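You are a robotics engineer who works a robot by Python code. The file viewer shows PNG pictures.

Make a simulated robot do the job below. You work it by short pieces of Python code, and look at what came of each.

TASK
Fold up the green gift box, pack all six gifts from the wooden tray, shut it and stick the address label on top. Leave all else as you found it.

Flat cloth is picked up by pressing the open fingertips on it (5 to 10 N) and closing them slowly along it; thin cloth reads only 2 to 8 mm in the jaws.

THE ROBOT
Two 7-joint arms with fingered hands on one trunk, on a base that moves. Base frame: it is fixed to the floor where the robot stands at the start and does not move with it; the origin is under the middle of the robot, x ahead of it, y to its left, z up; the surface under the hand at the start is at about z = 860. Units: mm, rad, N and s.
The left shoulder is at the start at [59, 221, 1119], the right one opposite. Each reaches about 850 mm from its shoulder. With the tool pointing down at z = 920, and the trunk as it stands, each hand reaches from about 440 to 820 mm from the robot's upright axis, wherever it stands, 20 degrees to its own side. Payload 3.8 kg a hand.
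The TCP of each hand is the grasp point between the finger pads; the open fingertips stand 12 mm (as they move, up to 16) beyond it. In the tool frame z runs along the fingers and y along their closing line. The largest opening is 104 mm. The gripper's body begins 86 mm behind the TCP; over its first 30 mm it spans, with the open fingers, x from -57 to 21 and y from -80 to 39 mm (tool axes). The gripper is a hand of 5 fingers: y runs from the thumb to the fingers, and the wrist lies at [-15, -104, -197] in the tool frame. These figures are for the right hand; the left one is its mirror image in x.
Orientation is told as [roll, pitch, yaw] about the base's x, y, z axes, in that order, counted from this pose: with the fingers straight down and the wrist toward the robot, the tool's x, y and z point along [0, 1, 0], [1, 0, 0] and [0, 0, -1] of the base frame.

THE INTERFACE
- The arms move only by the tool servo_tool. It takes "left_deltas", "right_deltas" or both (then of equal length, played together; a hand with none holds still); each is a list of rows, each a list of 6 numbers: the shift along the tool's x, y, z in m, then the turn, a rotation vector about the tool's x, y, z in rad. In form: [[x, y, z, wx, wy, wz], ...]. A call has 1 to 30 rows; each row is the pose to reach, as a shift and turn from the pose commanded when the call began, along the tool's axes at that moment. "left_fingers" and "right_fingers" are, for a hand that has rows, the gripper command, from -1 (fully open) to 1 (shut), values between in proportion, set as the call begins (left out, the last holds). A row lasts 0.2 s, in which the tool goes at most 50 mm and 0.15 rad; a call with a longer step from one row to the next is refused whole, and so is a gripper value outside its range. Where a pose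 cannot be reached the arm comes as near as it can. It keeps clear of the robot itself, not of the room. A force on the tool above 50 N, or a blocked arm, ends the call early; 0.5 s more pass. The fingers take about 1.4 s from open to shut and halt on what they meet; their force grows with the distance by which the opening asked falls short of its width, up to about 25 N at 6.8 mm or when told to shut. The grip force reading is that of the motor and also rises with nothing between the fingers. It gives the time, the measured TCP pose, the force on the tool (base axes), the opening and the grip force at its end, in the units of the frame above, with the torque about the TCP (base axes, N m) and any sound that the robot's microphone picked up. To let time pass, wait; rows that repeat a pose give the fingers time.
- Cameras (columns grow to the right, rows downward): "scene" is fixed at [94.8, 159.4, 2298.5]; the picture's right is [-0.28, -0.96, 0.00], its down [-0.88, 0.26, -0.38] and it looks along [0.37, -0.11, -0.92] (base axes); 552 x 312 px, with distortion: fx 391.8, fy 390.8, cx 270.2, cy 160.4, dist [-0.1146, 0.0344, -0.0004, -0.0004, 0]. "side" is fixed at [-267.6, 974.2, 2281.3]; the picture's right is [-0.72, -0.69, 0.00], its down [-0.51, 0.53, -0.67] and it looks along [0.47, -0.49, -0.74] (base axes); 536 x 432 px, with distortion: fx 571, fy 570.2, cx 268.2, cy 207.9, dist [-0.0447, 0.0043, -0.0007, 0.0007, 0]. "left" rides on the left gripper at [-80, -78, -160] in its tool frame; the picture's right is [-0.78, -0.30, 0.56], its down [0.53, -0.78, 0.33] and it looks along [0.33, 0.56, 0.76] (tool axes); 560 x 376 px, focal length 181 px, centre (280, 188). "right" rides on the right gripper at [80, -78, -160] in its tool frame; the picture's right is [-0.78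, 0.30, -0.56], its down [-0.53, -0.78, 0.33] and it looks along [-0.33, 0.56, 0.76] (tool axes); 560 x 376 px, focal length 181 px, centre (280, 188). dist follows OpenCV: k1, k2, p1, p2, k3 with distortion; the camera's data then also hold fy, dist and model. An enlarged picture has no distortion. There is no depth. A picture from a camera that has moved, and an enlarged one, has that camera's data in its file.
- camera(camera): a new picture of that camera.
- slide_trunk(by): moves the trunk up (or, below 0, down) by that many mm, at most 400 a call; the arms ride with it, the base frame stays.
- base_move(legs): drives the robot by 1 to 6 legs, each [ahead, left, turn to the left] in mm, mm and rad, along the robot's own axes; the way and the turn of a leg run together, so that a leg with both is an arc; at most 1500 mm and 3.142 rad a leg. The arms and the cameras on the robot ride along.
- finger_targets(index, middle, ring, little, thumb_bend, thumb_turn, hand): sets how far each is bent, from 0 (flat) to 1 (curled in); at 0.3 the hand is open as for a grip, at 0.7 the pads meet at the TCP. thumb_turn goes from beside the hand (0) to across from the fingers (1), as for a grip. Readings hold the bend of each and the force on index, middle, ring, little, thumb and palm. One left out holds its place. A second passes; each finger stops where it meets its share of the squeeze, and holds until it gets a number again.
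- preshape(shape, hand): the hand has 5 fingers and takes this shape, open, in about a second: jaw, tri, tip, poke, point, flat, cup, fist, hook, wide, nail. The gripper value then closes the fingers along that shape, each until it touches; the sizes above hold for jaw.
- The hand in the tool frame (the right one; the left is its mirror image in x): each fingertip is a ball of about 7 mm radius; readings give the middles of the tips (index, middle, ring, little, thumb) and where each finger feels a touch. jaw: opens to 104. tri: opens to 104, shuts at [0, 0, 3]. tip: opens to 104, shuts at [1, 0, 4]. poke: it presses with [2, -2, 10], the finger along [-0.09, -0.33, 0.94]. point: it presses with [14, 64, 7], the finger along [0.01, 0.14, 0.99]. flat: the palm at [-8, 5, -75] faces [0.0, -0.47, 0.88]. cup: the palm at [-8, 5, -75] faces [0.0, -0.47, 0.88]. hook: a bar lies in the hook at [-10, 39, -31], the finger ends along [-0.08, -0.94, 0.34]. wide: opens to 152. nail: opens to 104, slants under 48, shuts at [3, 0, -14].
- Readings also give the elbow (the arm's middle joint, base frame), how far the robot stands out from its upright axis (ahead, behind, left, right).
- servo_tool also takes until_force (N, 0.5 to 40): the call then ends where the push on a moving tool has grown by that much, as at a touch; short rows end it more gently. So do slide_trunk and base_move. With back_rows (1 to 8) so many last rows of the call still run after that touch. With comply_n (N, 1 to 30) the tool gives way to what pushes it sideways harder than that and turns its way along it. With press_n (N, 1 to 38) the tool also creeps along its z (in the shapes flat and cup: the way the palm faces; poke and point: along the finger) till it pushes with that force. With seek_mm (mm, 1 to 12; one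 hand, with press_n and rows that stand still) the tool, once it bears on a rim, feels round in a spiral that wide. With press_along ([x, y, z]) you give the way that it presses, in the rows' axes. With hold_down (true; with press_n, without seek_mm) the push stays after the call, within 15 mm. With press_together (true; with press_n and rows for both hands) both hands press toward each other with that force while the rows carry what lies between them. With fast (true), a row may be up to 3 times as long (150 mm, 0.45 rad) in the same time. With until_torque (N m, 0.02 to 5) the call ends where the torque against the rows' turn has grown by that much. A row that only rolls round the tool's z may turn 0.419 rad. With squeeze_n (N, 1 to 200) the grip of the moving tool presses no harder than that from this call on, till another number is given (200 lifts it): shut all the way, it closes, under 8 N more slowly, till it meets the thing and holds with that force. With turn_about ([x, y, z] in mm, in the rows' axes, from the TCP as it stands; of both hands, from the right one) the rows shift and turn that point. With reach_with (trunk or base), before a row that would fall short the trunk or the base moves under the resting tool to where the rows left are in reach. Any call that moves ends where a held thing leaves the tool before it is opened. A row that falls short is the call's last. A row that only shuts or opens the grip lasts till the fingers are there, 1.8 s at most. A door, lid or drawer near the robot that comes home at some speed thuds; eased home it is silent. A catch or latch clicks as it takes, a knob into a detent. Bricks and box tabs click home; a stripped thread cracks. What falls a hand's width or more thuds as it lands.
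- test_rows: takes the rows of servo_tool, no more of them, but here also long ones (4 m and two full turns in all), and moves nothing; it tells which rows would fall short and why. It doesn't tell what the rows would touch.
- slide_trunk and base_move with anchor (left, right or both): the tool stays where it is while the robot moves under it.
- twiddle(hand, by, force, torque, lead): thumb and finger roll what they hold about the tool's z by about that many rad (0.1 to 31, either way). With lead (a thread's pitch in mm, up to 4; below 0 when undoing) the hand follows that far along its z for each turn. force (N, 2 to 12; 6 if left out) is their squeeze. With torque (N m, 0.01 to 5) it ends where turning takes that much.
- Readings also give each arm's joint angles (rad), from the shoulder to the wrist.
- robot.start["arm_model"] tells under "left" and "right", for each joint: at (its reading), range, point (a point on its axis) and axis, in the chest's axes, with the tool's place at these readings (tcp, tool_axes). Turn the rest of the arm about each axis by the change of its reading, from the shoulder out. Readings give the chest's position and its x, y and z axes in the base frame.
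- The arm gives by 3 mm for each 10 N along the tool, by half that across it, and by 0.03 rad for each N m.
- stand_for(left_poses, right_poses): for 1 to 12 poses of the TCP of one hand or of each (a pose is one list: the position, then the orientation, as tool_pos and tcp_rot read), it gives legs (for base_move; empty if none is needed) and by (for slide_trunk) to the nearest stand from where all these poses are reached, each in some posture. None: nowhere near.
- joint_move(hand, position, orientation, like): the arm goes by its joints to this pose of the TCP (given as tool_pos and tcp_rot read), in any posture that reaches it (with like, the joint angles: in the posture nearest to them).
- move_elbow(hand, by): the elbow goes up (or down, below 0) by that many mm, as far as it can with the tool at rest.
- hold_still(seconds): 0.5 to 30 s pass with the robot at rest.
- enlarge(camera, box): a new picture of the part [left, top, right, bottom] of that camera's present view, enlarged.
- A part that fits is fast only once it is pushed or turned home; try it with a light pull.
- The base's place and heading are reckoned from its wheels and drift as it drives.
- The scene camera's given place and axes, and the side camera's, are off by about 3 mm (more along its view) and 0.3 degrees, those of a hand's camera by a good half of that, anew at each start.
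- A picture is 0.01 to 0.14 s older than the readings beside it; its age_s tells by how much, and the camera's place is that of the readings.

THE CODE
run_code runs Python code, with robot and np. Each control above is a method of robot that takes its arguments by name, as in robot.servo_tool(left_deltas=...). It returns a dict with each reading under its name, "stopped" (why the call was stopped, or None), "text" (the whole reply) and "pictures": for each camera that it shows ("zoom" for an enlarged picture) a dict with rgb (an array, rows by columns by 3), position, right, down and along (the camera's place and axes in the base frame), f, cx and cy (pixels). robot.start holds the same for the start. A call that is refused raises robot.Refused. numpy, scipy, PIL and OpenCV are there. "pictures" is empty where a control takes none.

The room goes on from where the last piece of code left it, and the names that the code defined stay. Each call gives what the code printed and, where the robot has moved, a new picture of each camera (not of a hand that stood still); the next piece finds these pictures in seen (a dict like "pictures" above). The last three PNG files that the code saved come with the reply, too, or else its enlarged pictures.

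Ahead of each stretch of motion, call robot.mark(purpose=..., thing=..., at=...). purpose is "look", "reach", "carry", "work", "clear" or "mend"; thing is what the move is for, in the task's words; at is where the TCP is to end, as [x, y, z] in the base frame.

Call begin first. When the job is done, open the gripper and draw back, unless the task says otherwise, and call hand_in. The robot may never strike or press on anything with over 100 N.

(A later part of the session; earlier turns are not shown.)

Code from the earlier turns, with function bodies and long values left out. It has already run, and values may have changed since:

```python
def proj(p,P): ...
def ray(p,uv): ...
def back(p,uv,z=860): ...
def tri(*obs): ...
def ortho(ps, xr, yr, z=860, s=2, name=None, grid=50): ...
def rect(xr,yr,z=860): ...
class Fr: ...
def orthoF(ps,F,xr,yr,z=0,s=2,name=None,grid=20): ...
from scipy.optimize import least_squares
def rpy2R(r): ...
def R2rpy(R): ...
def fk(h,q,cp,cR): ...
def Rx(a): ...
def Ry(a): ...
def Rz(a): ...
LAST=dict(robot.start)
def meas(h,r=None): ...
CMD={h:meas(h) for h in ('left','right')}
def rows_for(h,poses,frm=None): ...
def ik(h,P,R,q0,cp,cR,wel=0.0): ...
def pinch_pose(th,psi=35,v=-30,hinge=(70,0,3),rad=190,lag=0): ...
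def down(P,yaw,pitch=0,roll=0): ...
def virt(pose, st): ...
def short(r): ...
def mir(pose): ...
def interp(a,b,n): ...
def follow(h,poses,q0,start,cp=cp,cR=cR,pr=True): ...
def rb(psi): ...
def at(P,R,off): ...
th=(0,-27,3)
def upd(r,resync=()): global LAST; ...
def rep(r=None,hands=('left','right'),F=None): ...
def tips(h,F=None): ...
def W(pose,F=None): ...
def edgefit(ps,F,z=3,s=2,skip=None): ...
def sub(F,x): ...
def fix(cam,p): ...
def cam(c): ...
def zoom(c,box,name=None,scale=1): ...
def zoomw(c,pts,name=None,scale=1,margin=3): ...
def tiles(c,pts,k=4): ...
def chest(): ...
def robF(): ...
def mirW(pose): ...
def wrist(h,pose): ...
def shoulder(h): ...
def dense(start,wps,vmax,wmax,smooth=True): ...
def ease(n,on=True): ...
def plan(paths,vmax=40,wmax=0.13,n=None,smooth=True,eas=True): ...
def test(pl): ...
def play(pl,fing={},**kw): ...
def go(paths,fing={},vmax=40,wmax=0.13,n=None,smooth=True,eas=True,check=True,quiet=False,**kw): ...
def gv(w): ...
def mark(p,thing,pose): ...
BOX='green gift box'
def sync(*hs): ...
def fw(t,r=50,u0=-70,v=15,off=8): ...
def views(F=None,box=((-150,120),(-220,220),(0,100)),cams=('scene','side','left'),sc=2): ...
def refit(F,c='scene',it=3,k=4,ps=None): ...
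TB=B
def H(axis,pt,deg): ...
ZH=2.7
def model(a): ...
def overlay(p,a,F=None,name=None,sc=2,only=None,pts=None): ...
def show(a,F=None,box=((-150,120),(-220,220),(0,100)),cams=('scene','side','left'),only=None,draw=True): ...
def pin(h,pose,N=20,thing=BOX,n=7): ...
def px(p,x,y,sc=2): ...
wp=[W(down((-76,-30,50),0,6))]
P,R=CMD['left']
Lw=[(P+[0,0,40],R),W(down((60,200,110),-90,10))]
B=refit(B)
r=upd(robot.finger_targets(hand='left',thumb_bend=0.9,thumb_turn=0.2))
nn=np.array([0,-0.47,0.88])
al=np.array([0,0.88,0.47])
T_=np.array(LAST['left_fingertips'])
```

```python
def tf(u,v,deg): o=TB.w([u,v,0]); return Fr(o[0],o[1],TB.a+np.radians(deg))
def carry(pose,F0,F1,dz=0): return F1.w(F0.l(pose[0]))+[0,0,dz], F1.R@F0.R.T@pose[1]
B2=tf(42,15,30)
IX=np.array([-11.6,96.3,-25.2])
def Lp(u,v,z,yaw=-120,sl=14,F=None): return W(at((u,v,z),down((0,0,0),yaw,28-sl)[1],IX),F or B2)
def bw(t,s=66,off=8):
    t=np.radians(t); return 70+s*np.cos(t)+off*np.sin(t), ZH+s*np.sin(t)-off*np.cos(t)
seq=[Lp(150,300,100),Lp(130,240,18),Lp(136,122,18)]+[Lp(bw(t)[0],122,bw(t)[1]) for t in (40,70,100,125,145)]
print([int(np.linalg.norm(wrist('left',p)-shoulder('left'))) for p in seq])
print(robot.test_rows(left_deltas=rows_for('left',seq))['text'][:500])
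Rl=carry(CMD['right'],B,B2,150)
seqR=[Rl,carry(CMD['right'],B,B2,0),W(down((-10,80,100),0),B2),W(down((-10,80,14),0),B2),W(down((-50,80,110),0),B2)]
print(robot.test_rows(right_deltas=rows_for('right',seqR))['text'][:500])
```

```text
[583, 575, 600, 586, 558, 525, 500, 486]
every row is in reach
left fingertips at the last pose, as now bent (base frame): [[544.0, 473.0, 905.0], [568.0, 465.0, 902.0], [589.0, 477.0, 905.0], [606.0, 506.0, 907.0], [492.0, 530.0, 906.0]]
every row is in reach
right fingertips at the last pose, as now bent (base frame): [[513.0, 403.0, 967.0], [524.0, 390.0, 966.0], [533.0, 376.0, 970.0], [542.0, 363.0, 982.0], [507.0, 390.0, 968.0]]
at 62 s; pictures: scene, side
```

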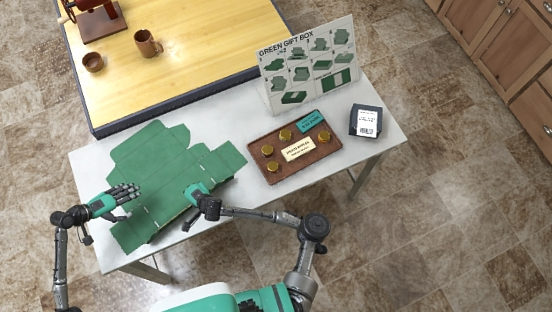

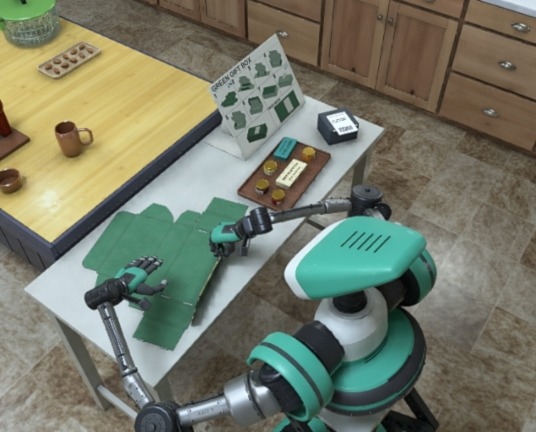

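```python
def chain(*segs):
    save=dict(CMD); out={}
    for paths,kw in segs:
        pl=plan(paths,**kw)
        for h,p in pl.items(): out.setdefault(h,[]).extend(p); CMD[h]=p[-1]
    CMD.update(save); return out
R_on=CMD['right']; Bm=tf(55,15,22)
pl=chain(({'left':[Lp(120,290,110)],'right':[carry(R_on,B,Bm,25)]},dict(vmax=35,eas=False)),
         ({'left':[Lp(135,270,50),Lp(132,242,19)],'right':[carry(R_on,B,B2,90),carry(R_on,B,B2,150)]},dict(vmax=20)))
mark('carry',BOX,pl['right'][-1])
assert test(pl)
r=play(pl); R_dn=carry(R_on,B,B2,0); B=B2; rep(r); print(tips('left').round(1).tolist())
V=show({'f':100,'tilt':20,'pivot':-70,'lift':150},box=((-100,340),(-150,300),(0,150)),cams=('scene','side','left'))
```

```text
t=65.8 stopped=None | left joints allow a turn about the tool's z of: [0.698, -4.538] | right joints allow a turn about the tool's z of: [3.142, -2.269]
  left box [186.3 312.5 -31.5] err [ 0.6  0.7 -2.8] 0.3 F [-0.4 -0.1  1. ] w 62.0 ff [0.0, 0.0, 0.0, 0.1, 0.0, 0.1] q [ 0.94  0.92 -0.5   0.96  1.88 -1.65 -1.6 ]
  right box [-77.7 -28.6 199.8] err [-0.3 -0.1 -0.2] 0.2 F [-0.6 -0.1 -0.7] w 0.0 ff [11.3, 5.5, 2.8, 0.0, 19.3, 0.1] q [ 1.61  0.72 -1.05  1.9   1.29 -1.33  0.44]
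[[133.0, 242.4, 16.4], [147.3, 221.7, 13.0], [171.4, 218.9, 16.1], [203.2, 230.2, 19.4], [129.9, 320.0, 17.4]]
at 66 s; pictures: scene, right, left, side, a.png, b.png, c.png
```

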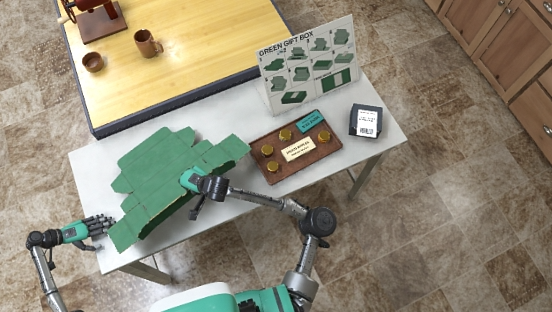

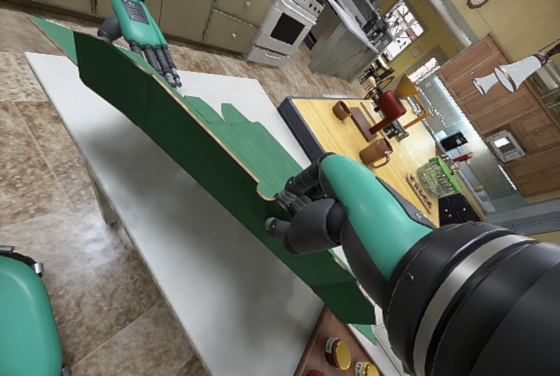

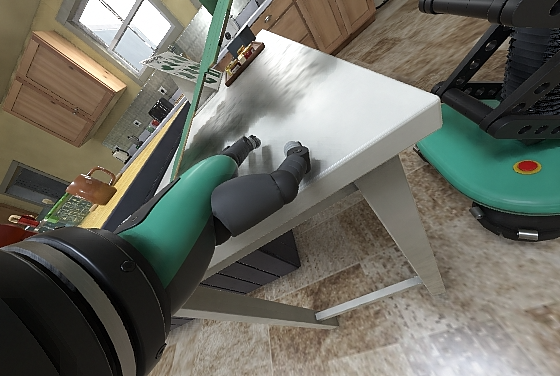

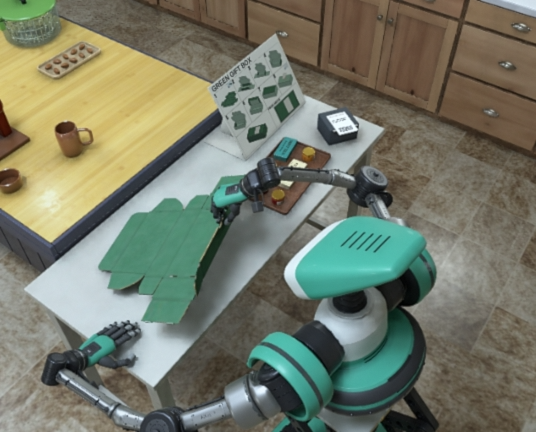

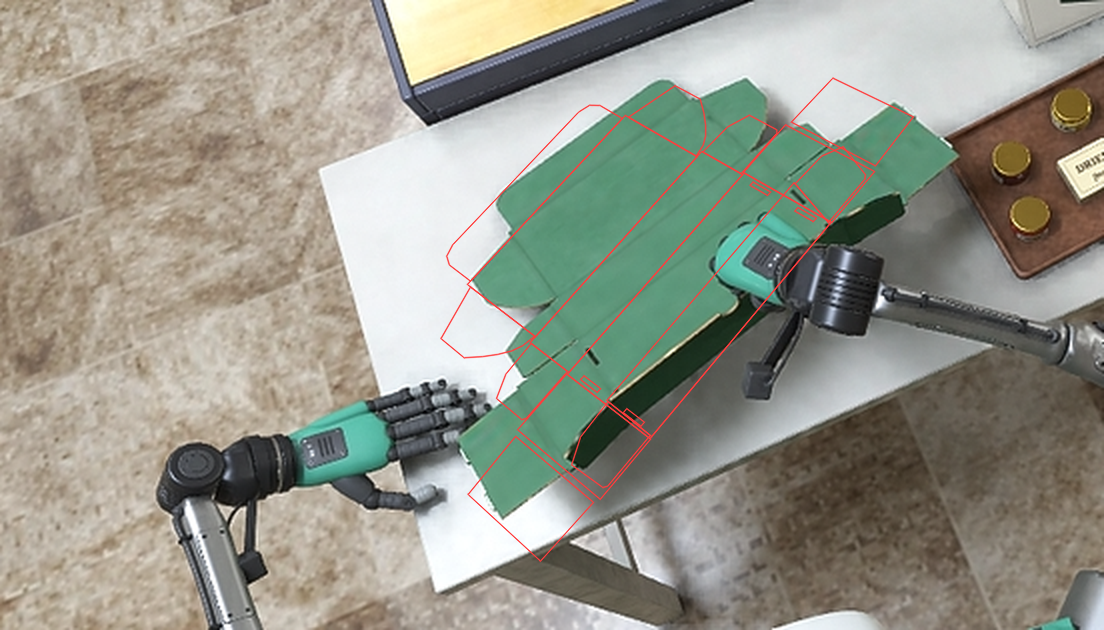

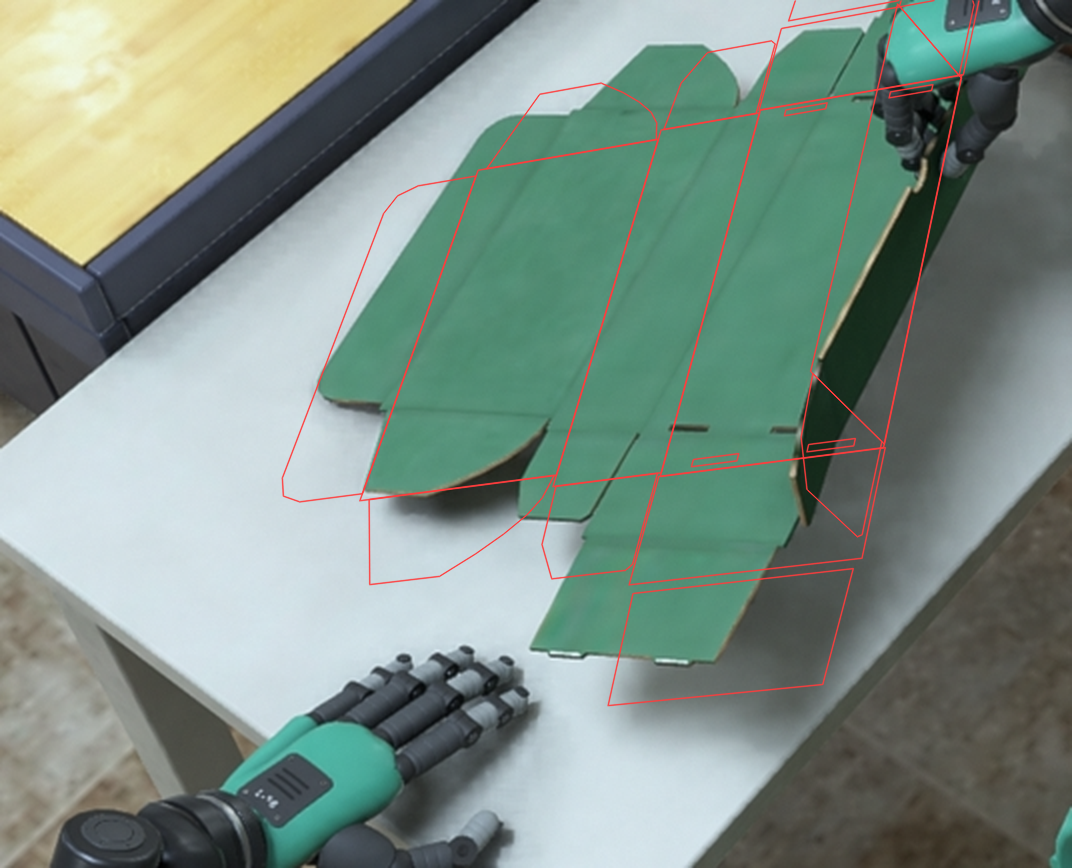

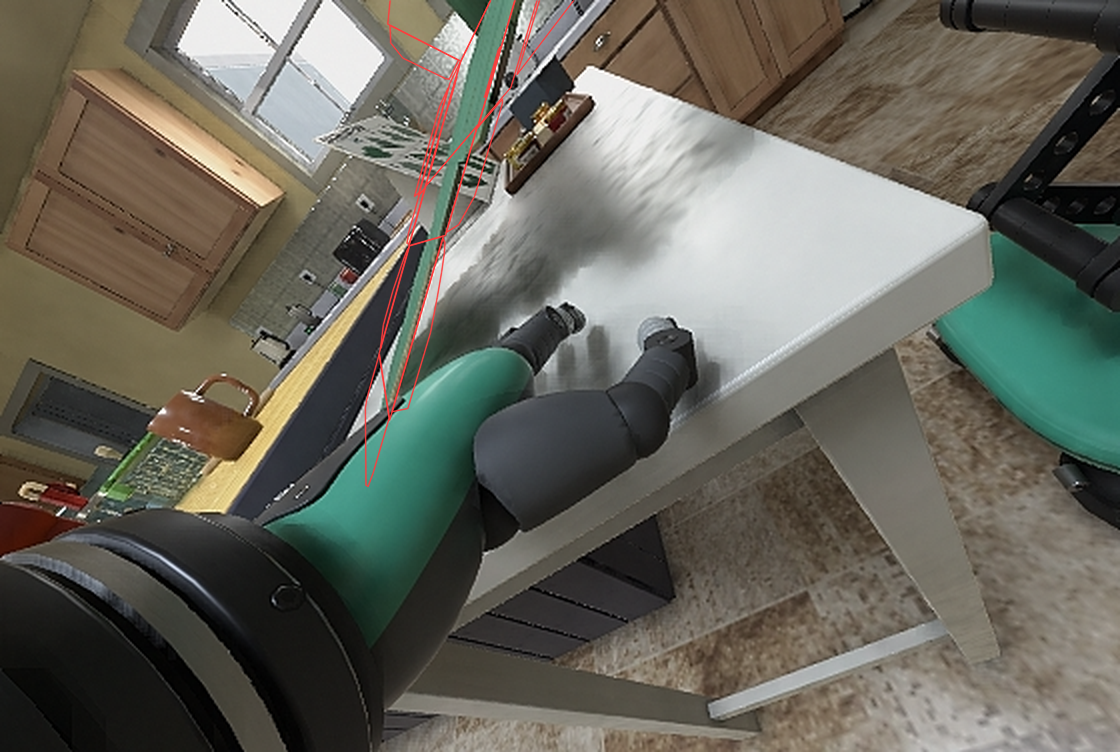

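```python
def fitpts(obs,F,a,keys,pose=True):
    # obs: (picture, x, y in the doubled picture, panel, vertex index)
    def mk(x):
        aa=dict(a); aa.update({k:v for k,v in zip(keys,x[3:])})
        return (sub(F,(x[0],x[1],x[2]/300)) if pose else F),aa
    def f(x):
        FF,aa=mk(x); M=model(aa); out=[]
        for p,u,v,n,i in obs:
            X=FF.w(M[n][i]); d=np.linalg.norm(X-p['position'])
            out+=list((proj(p,X)-np.array([u,v])/2)*d/p['f'])
        return np.r_[out,1e-3*x[:3],1e-3*(x[3:]-[a.get(k,0) for k in keys])]
    r=least_squares(f,np.r_[0,0,0,[a.get(k,0) for k in keys]],loss='soft_l1'); FF,aa=mk(r.x)
    print('centre',TB.l(FF.o).round(1),'yaw',round(np.degrees(FF.a-TB.a),1),{k:round(float(v),1) for k,v in aa.items()},'res',np.abs(r.fun[:2*len(obs)]).reshape(-1,2).max(1).round(1))
    return FF,aa
s,d=V['scene'],V['side']
obs=[(s,462,436,'iL',2),(s,504,517,'iL',1),(s,894,103,'iR',2),(s,958,155,'iR',1),(s,470,284,'flL',6),(s,747,80,'flR',6),(s,609,399,'f',2),(s,507,353,'ebL',3),(s,808,123,'ebR',3),
     (d,532,649,'iL',2),(d,715,661,'iL',1),(d,365,490,'flL',6),(d,647,45,'flR',6),(d,821,360,'f',2),(d,519,516,'ebL',3),(d,381,409,'lid',2),(d,570,113,'lid',1),(d,585,537,'oL',2)]
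Bt,At=fitpts(obs,tf(55,0,17),{'f':100,'tilt':20,'pivot':-70,'lift':150},['f','tilt','lift','b','lid','oL','oR'])
for c,n in (('scene','a.png'),('side','b.png')): overlay(V[c],At,Bt,n)
M=model(At); print(M['flL'].round(),M['ebL'].round(),Bt.l(meas('right')[0]))
```

```text
centre [42.3 -1.6  0. ] yaw 17.4 {'f': 72.2, 'tilt': 23.5, 'pivot': -70.0, 'lift': 146.7, 'b': 7.3, 'lid': -5.2, 'oL': 1.6, 'oR': 1.5} res [4.7 1.5 1.2 2.3 4.1 1.3 3.  2.2 0.3 0.8 0.7 0.9 1.  0.3 0.7 0.5 2.  1. ]
[[128. 130.  73.]
 [131. 145.  72.]
 [138. 156.  69.]
 [149. 167.  65.]
 [163. 179.  60.]
 [182. 192.  52.]
 [225. 192.  35.]
 [246. 130.  27.]] [[ 61. 138.  93.]
 [ 61. 199.  93.]
 [ 64. 202.  92.]
 [109. 202.  79.]
 [122. 178.  75.]
 [125. 138.  74.]] [-64.85367777 -28.8454977  199.8       ]
at 66 s; pictures: a.png, b.png
```

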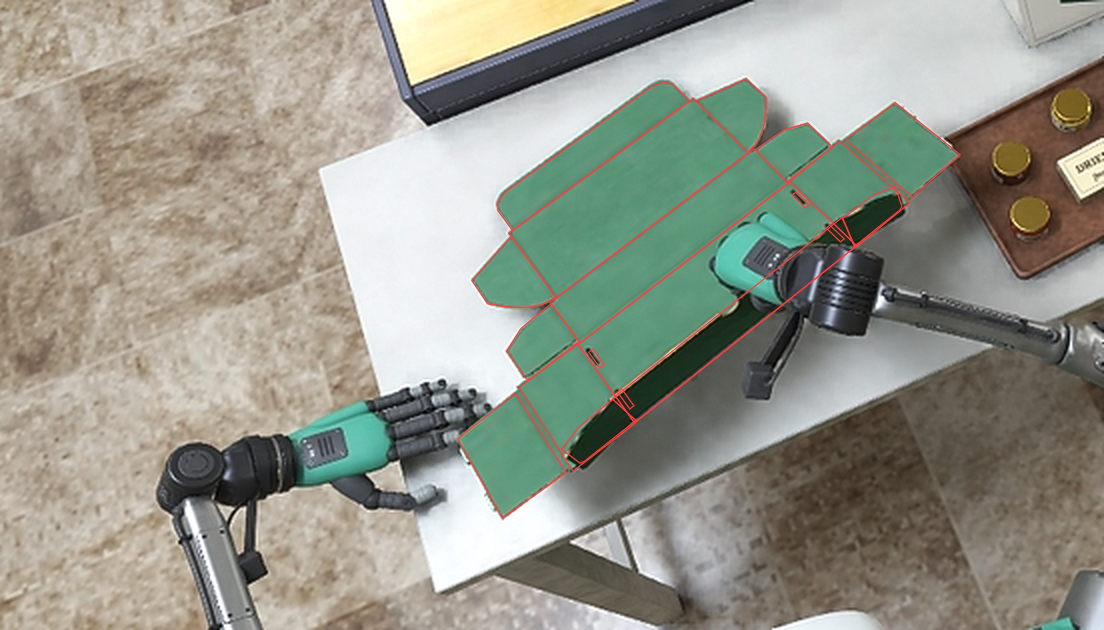

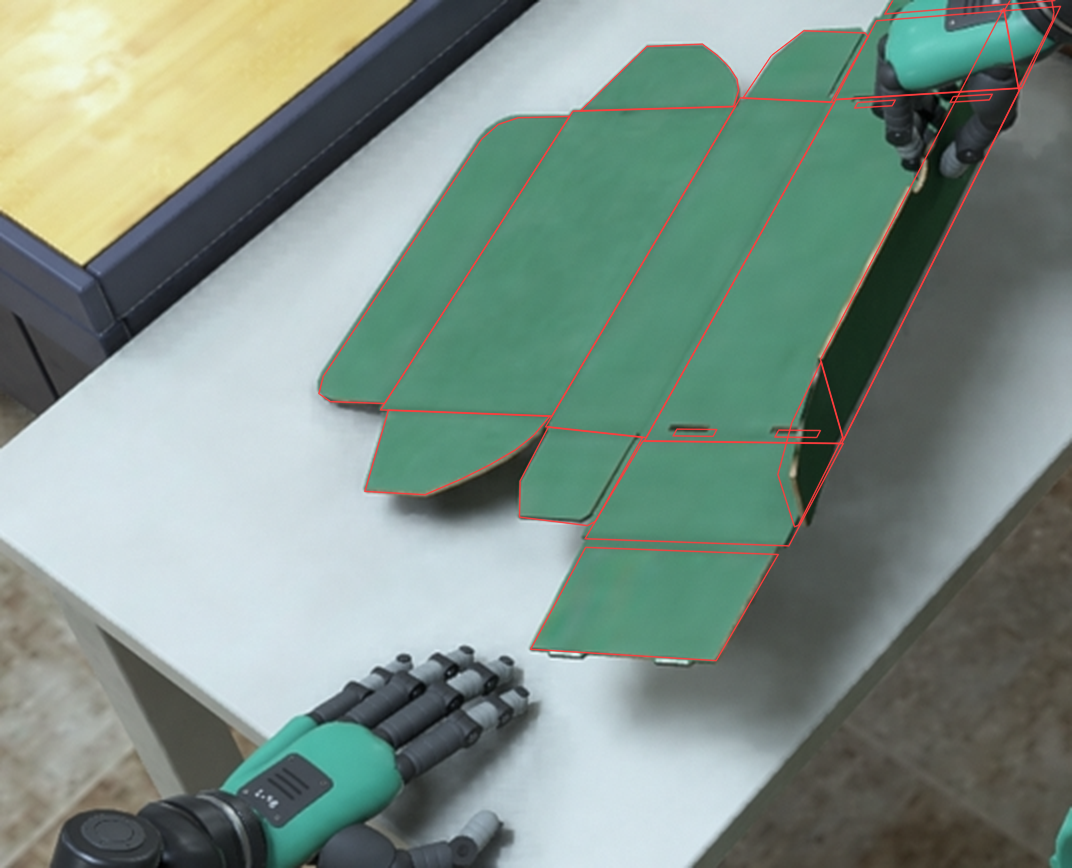

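```python
P,R=CMD['right']
wp=[(P+TB.R@np.array([-50,0,0]),R)]
mark('carry',BOX,wp[-1])
r=go({'right':wp},vmax=14)
Bt=tf(-8,-2,22)
V=show(At,F=Bt,box=((-100,340),(-300,300),(0,150)),cams=('scene','side'))
```

```text
t=67.3 stopped=None | right joints allow a turn about the tool's z of: [2.967, -3.142]
  right box [-119.8   -3.   199.7] err [ 0.9  0.5 -0.3] 0.3 F [-0.5  0.9 -0.1] w 0.0 ff [13.4, 5.2, 4.4, 0.0, 22.8, 0.0] q [ 1.62  0.81 -1.04  2.09  1.32 -1.35  0.55]
at 67 s; pictures: scene, right, side, a.png, b.png
```

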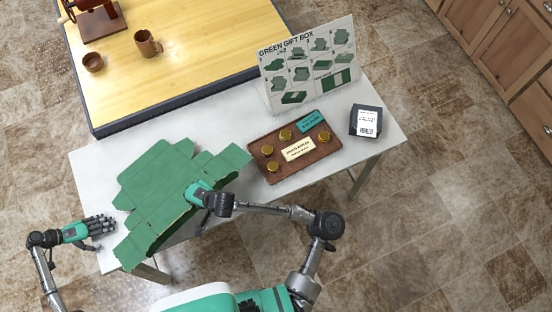

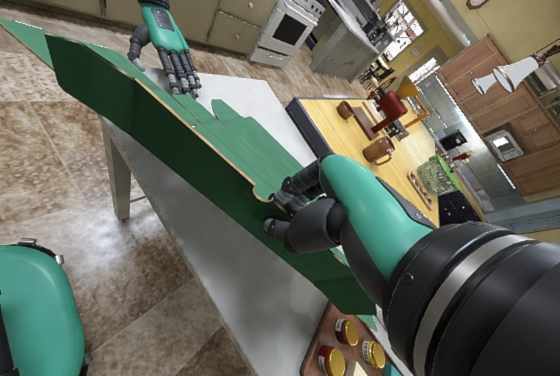

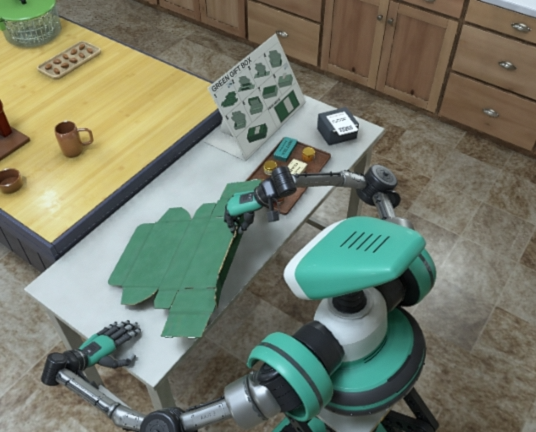

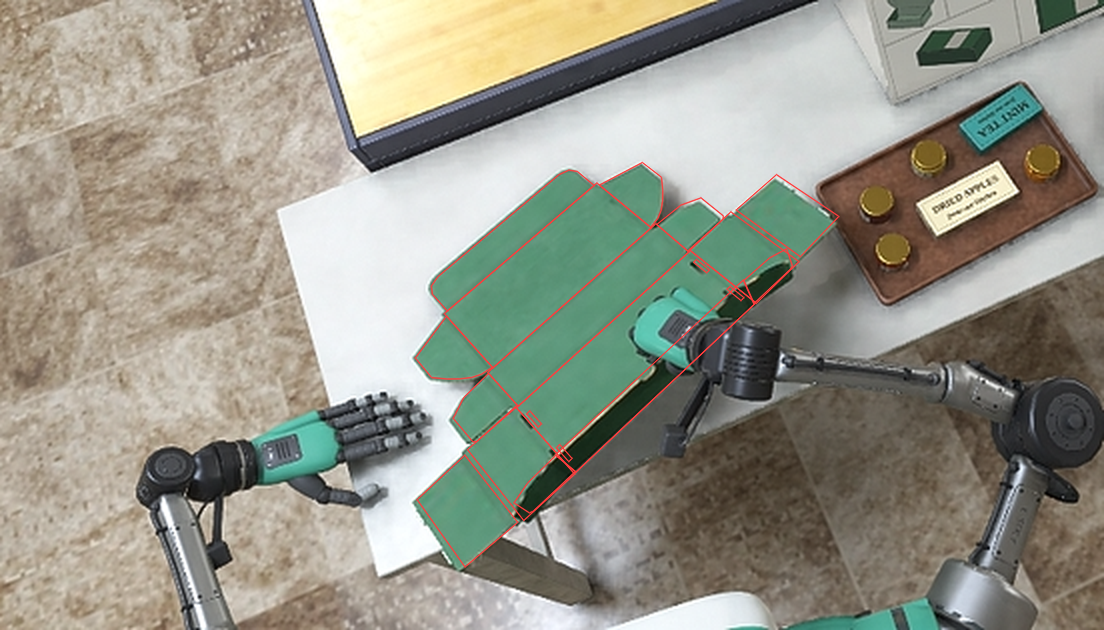

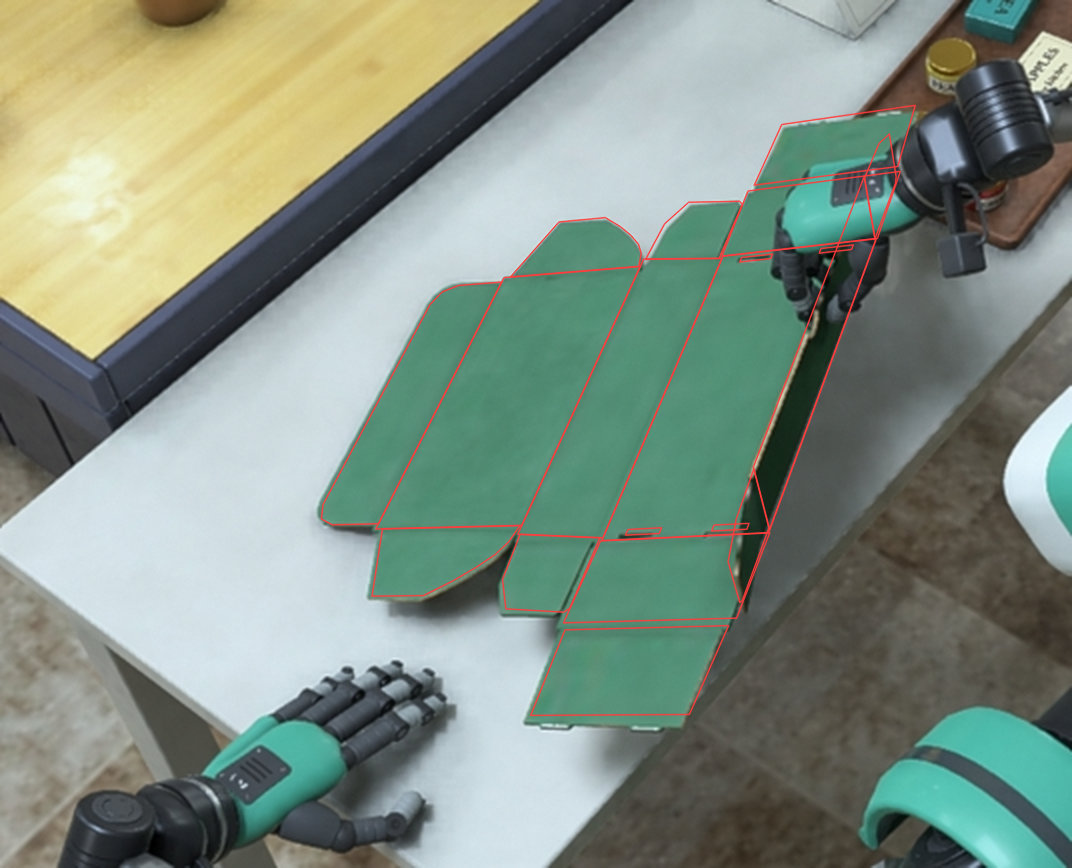

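```python
B=tf(-9,1,22); B2=B
print(tips('left').round().tolist())
Lw=[Lp(130,190,20,-116),Lp(135,121,20,-118)]
print([int(np.linalg.norm(wrist('left',p)-shoulder('left'))) for p in Lw])
mark('reach','back wall of the green gift box',Lw[-1])
r=go({'left':Lw},vmax=28)
P,R=CMD['right']
wp=[(P+[0,0,-149]+B.R@np.array([-4,0,0]),Rz(-6)@R)]
mark('carry',BOX,wp[-1])
r=go({'right':wp},vmax=22); rep(r,('left',)); print(tips('left').round().tolist())
V=show({'f':83,'b':18},box=((-100,340),(-300,300),(0,100)),cams=('scene','side','left'))
```

```text
[[151.0, 252.0, 16.0], [168.0, 234.0, 13.0], [192.0, 234.0, 16.0], [221.0, 249.0, 21.0], [137.0, 329.0, 17.0]]
[568, 588]
t=69.4 stopped=None | left joints allow a turn about the tool's z of: [0.349, -4.189]
  left box [187.6 192.6 -28.7] err [ 1.3 -0.1 -1. ] 0.4 F [-0.3  0.1  0.1] w 61.9 ff [0.0, 0.0, 0.0, 0.1, 0.0, 0.5] q [ 1.14  0.64 -0.63  0.85  1.76 -1.61 -1.54]
t=71.7 stopped=None | right joints allow a turn about the tool's z of: [2.094, -3.665]
  right box [-71.4 -25.1  52. ] err [-0.9  1.4  1. ] 0.4 F [0.8 0.6 1.9] w 0.0 ff [8.8, 7.7, 4.3, 0.0, 19.6, 0.0] q [ 1.34  0.9  -1.23  2.22  0.9  -1.15  0.73]
t=71.7 stopped=None | right joints allow a turn about the tool's z of: [2.094, -3.665]
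  left box [187.5 192.9 -28.9] err [ 1.3  0.3 -1.2] 0.2 F [0.  0.1 0.1] w 62.0 ff [0.0, 0.0, 0.1, 0.1, 0.0, 0.7] q [ 1.14  0.64 -0.63  0.85  1.76 -1.61 -1.54]
[[137.0, 121.0, 19.0], [151.0, 101.0, 16.0], [176.0, 99.0, 19.0], [206.0, 111.0, 23.0], [131.0, 197.0, 20.0]]
at 72 s; pictures: scene, right, left, side, a.png, b.png, c.png
```

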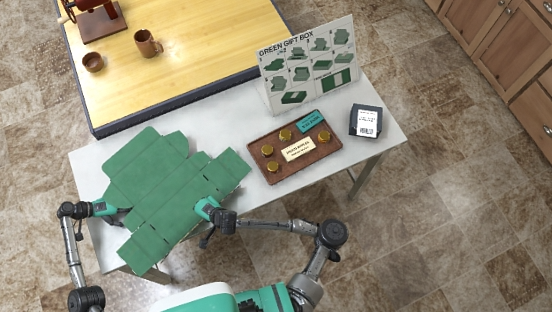

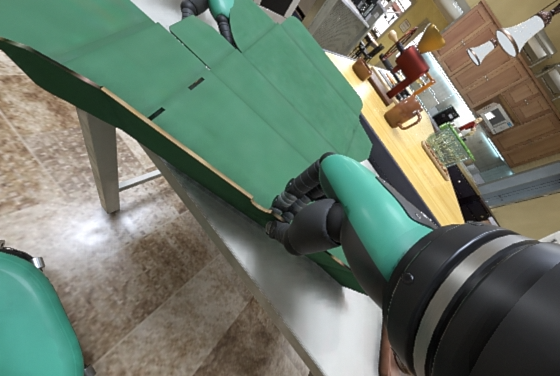

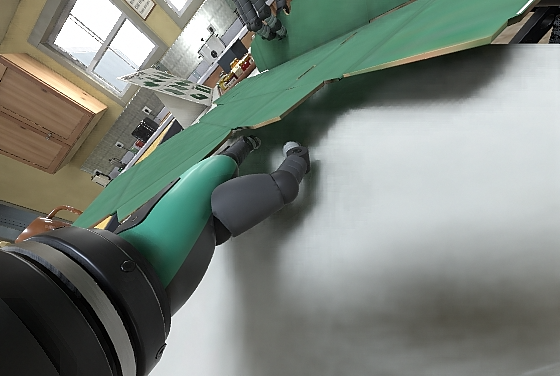

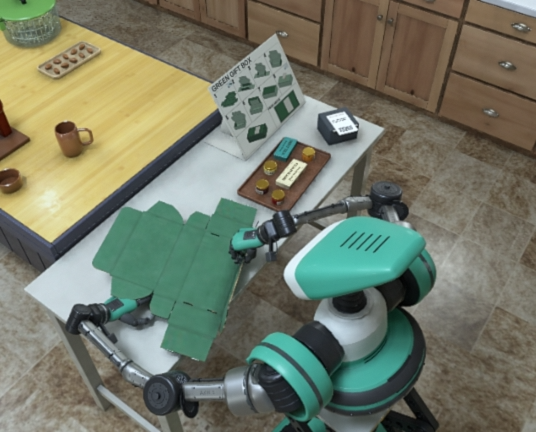

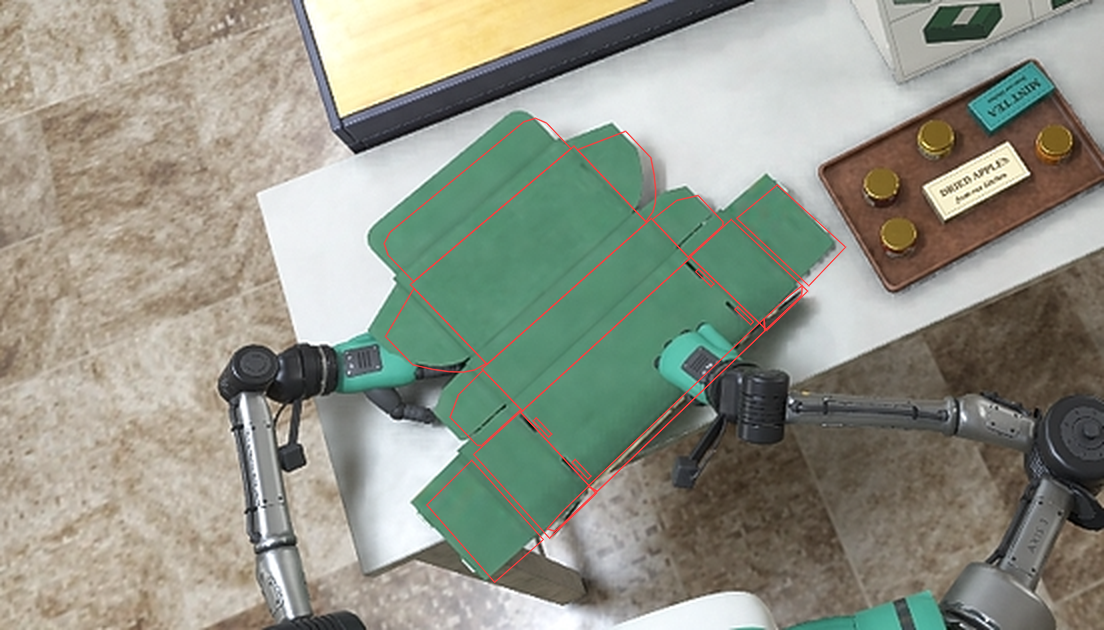

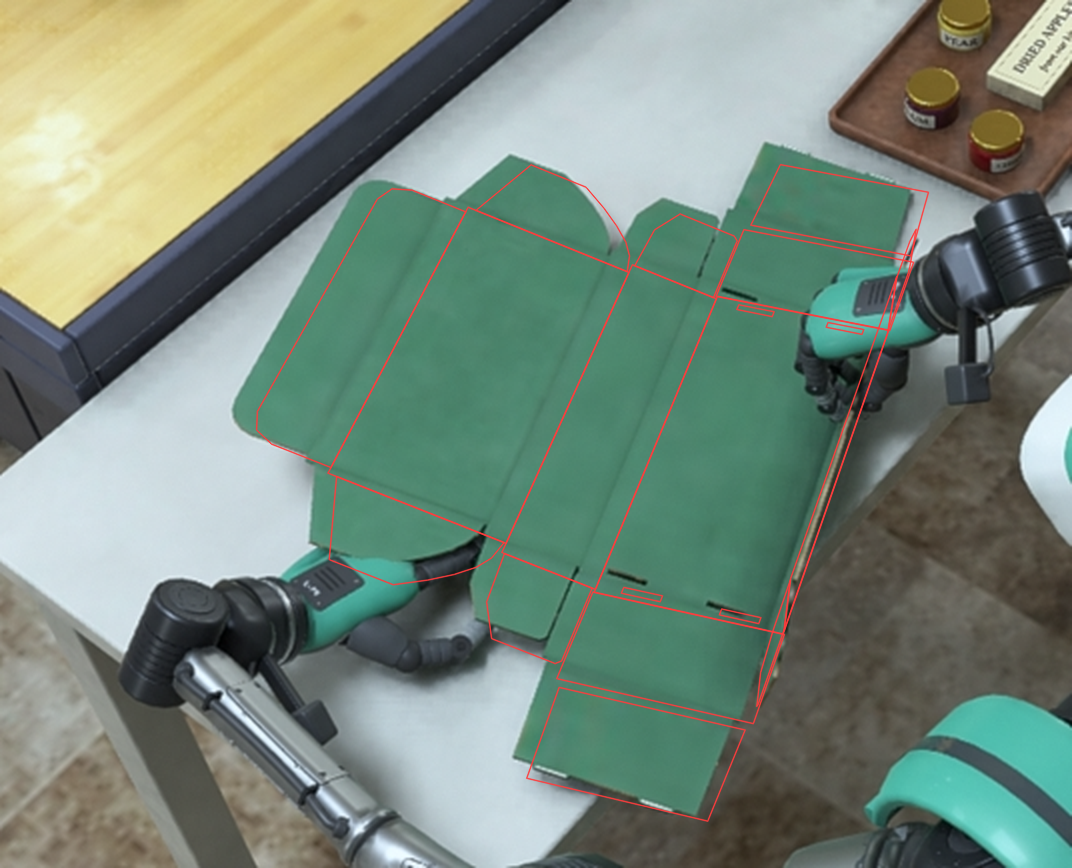

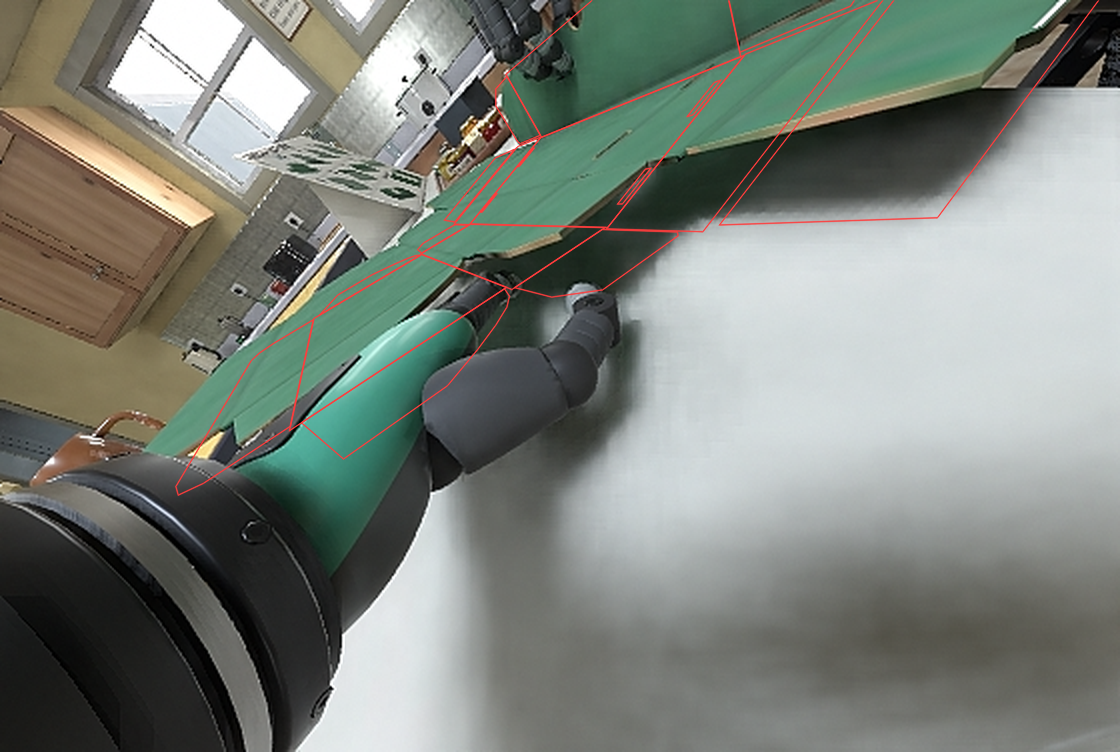

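```python
B=tf(-6,3,22.3)
P,R=CMD['right']
wp=[(P+[0,0,6],R),(P+[0,0,48],R),W(down((-20,50,92),0)),W(down((0,75,55),0)),W(down((0,75,30),0))]
mark('reach',BOX,wp[-1])
pl=plan({'right':wp},vmax=25); pl['right']=[(P+[0,0,1],R),(P+[0,0,2],R)]+pl['right']
assert test(pl)
r=play(pl,{'right':gv(62)}); rep(r)
r=pin('right',W(down((0,75,13),0)),N=20,n=5); rep(r,('left',)); print(tips('left').round().tolist())
V=show({'f':83,'b':20},box=((-100,340),(-300,300),(0,100)),cams=('scene','side','left'))
```

```text
t=74.8 stopped=None | right joints allow a turn about the tool's z of: [2.443, -2.618]
  left box [183.6 191.7 -29.1] err [-0.2  0.7 -1.4] 0.2 F [ 0.2 -0.1  0.3] w 62.8 ff [0.1, 0.6, 0.0, 0.1, 0.1, 0.9] q [ 1.14  0.64 -0.63  0.85  1.76 -1.61 -1.54]
  right box [ 0.7 74.7 30.6] err [ 0.7 -0.3  0.6] 0.3 F [-0.5 -0.2  1.3] w 62.2 ff [1.9, 0.0, 0.1, 0.0, 0.6, 0.0] q [ 1.44  0.4  -1.36  1.87  0.82 -1.33  0.93]
t=75.9 stopped=stopped in row 3 (left hand): the held thing left the tool; the commanded pose is now the measured one | right joints allow a turn about the tool's z of: [2.443, -2.793] | stopped in row 3 (left hand): the held thing left the tool; the commanded pose is now the measured one
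  right box [ 2.4 73.8 25.4] err [-0.1 -0.   1.3] 2.4 F [-0.9  0.4  4.2] w 61.9 ff [3.5, 1.2, 0.0, 0.0, 0.7, 0.0] q [ 1.42  0.41 -1.37  1.89  0.77 -1.3   0.94]
[[38.7, 80.3, 22.8], [40.6, 62.2, 22.9], [40.0, 46.4, 27.5], [42.6, 30.9, 38.2], [-35.7, 73.0, 21.0]]
t=75.9 stopped=stopped in row 3 (left hand): the held thing left the tool; the commanded pose is now the measured one | right joints allow a turn about the tool's z of: [2.443, -2.793] | stopped in row 3 (left hand): the held thing left the tool; the commanded pose is now the measured one
  left box [185.2 191.6 -33.3] err [ 1.5  0.6 -5.6] 0.9 F [ 1.4 -0.4 -1.8] w 62.5 ff [0.8, 1.7, 0.1, 0.0, 0.0, 0.1] q [ 1.14  0.64 -0.63  0.85  1.74 -1.61 -1.53]
[[134.0, 119.0, 14.0], [149.0, 100.0, 8.0], [174.0, 97.0, 13.0], [204.0, 108.0, 18.0], [128.0, 196.0, 16.0]]
at 76 s; pictures: scene, right, left, side, a.png, b.png, c.png
```

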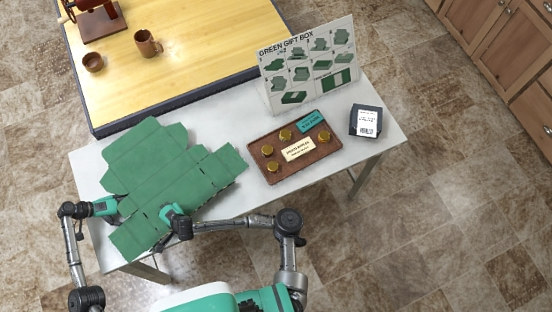

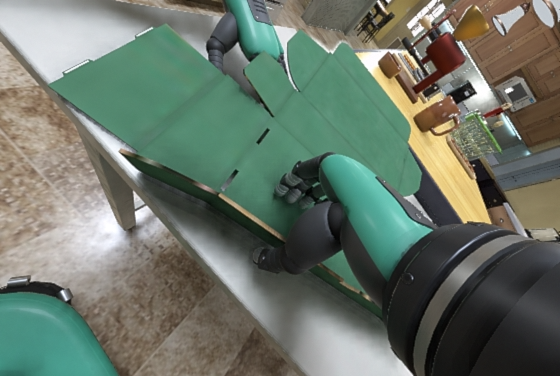

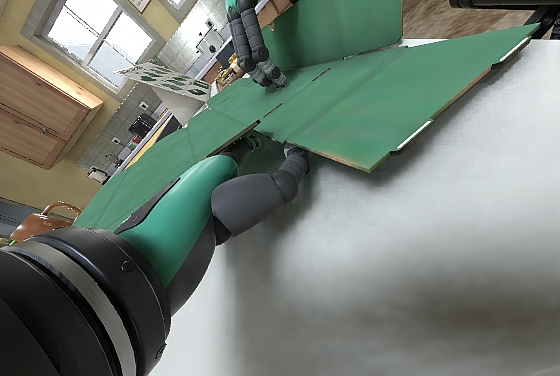

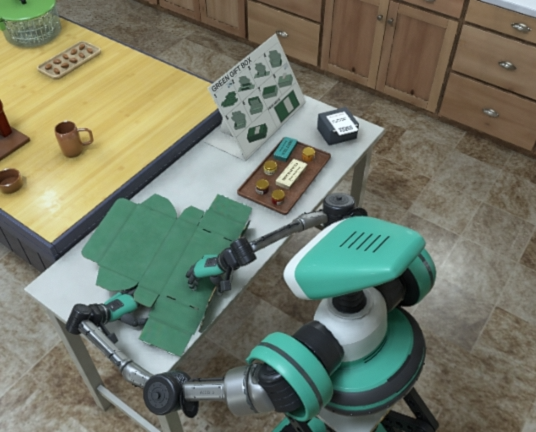

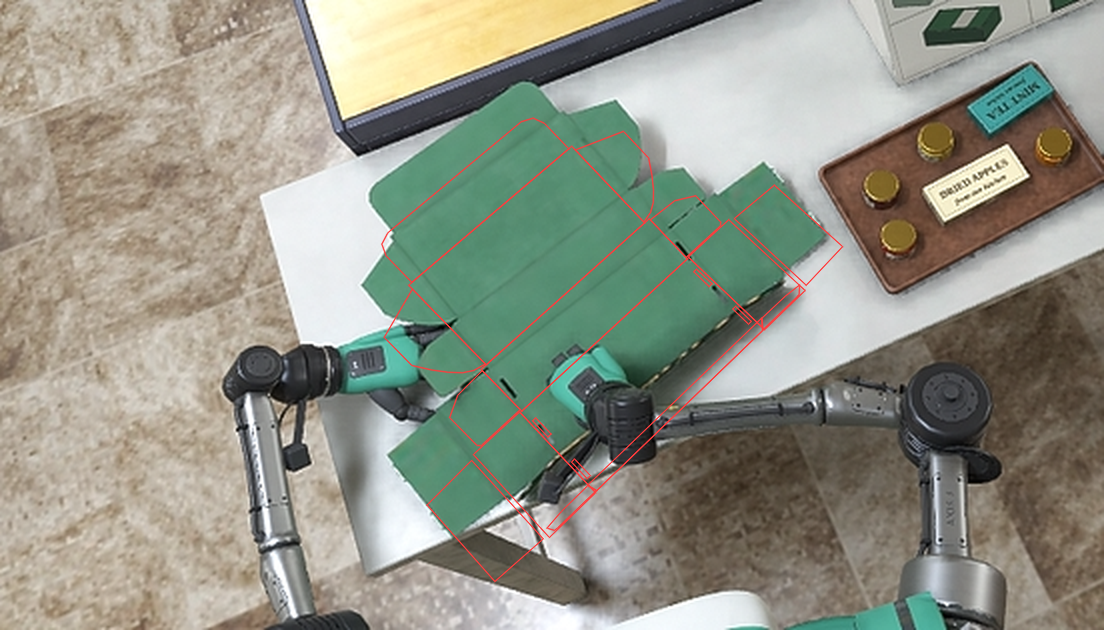

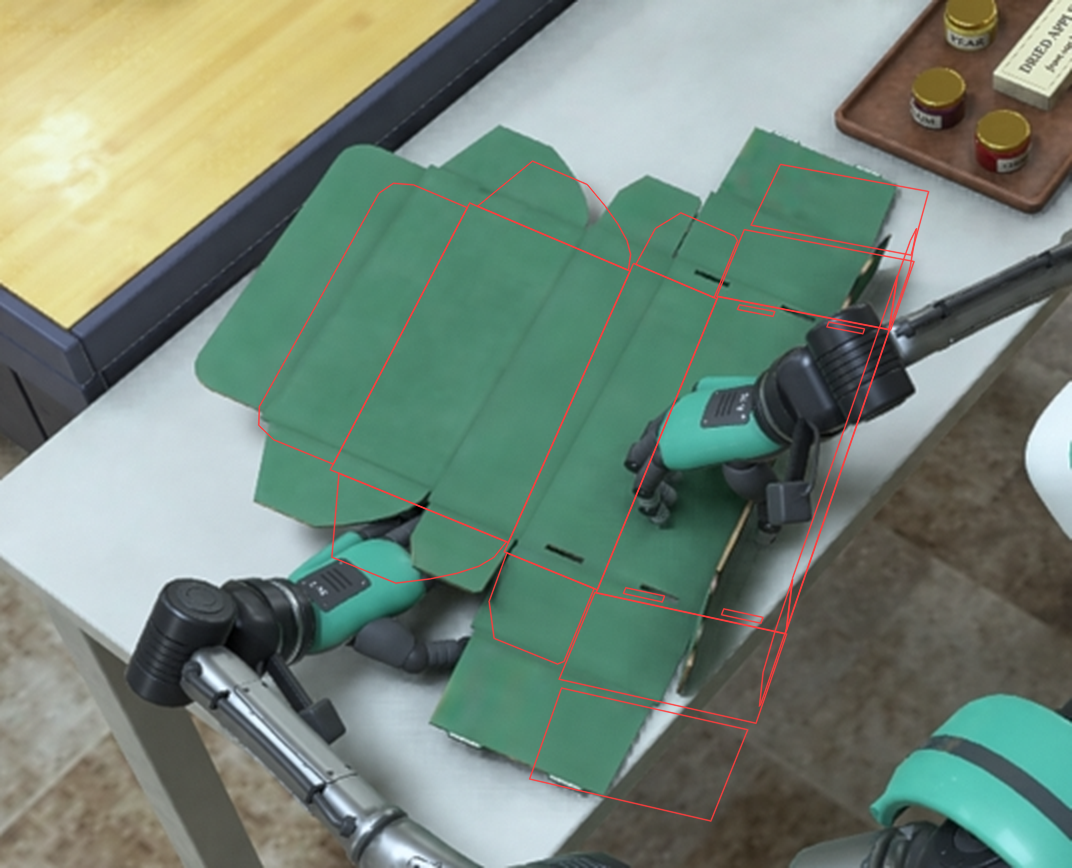

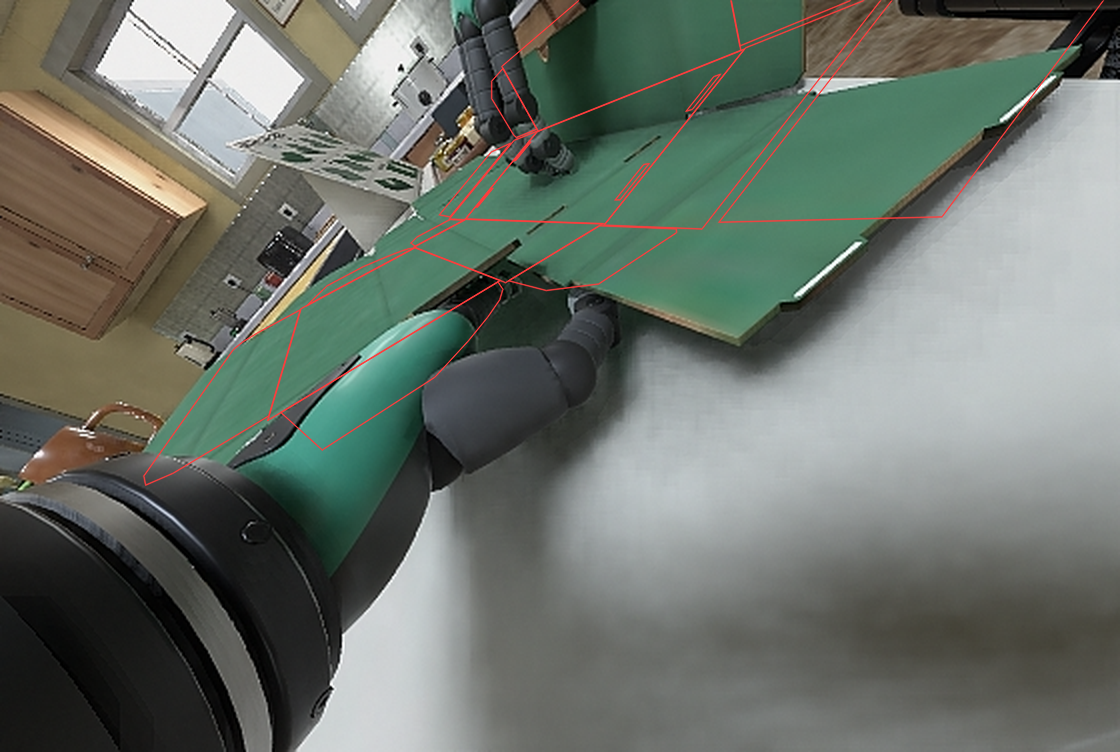

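```python
sync('left','right')
s,d=V['scene'],V['side']
obs=[(s,388,455,'iL',2),(s,457,533,'iL',1),(s,764,162,'iR',2),(s,828,229,'iR',1),(s,362,285,'flL',6),(s,617,100,'flR',6),(s,686,168,'ebR',3),
     (d,430,722,'iL',2),(d,604,794,'iL',1),(d,255,499,'flL',6),(d,501,125,'flR',6),(d,756,128,'iR',2),(d,896,186,'iR',1),(d,648,176,'ebR',3),(d,717,575,'f',2),(d,259,423,'lid',2)]
Bt,At=fitpts(obs,tf(35,30,18),{'f':83,'tilt':-8,'pivot':-70,'b':15},['f','tilt','b','lid','oL','flL'])
for c,n in (('scene','a.png'),('side','b.png'),('left','c.png')): overlay(V[c],At,Bt,n)
print(tips('left',Bt).round().tolist(),tips('right',Bt).round().tolist())
```

```text
centre [41.  18.3  0. ] yaw 17.6 {'f': 89.2, 'tilt': -13.1, 'pivot': -70.0, 'b': -3.9, 'lid': 4.9, 'oL': -0.1, 'flL': 4.6} res [1.4 5.5 1.  7.7 1.1 0.3 2.5 0.4 1.8 0.4 1.4 0.5 1.3 1.2 5.4 3.2]
[[75.0, 129.0, 14.0], [91.0, 112.0, 8.0], [116.0, 110.0, 13.0], [145.0, 124.0, 18.0], [62.0, 206.0, 16.0]] [[-17.0, 83.0, 23.0], [-14.0, 65.0, 23.0], [-13.0, 49.0, 27.0], [-9.0, 34.0, 38.0], [-91.0, 69.0, 21.0]]
at 76 s; pictures: a.png, b.png, c.png
```

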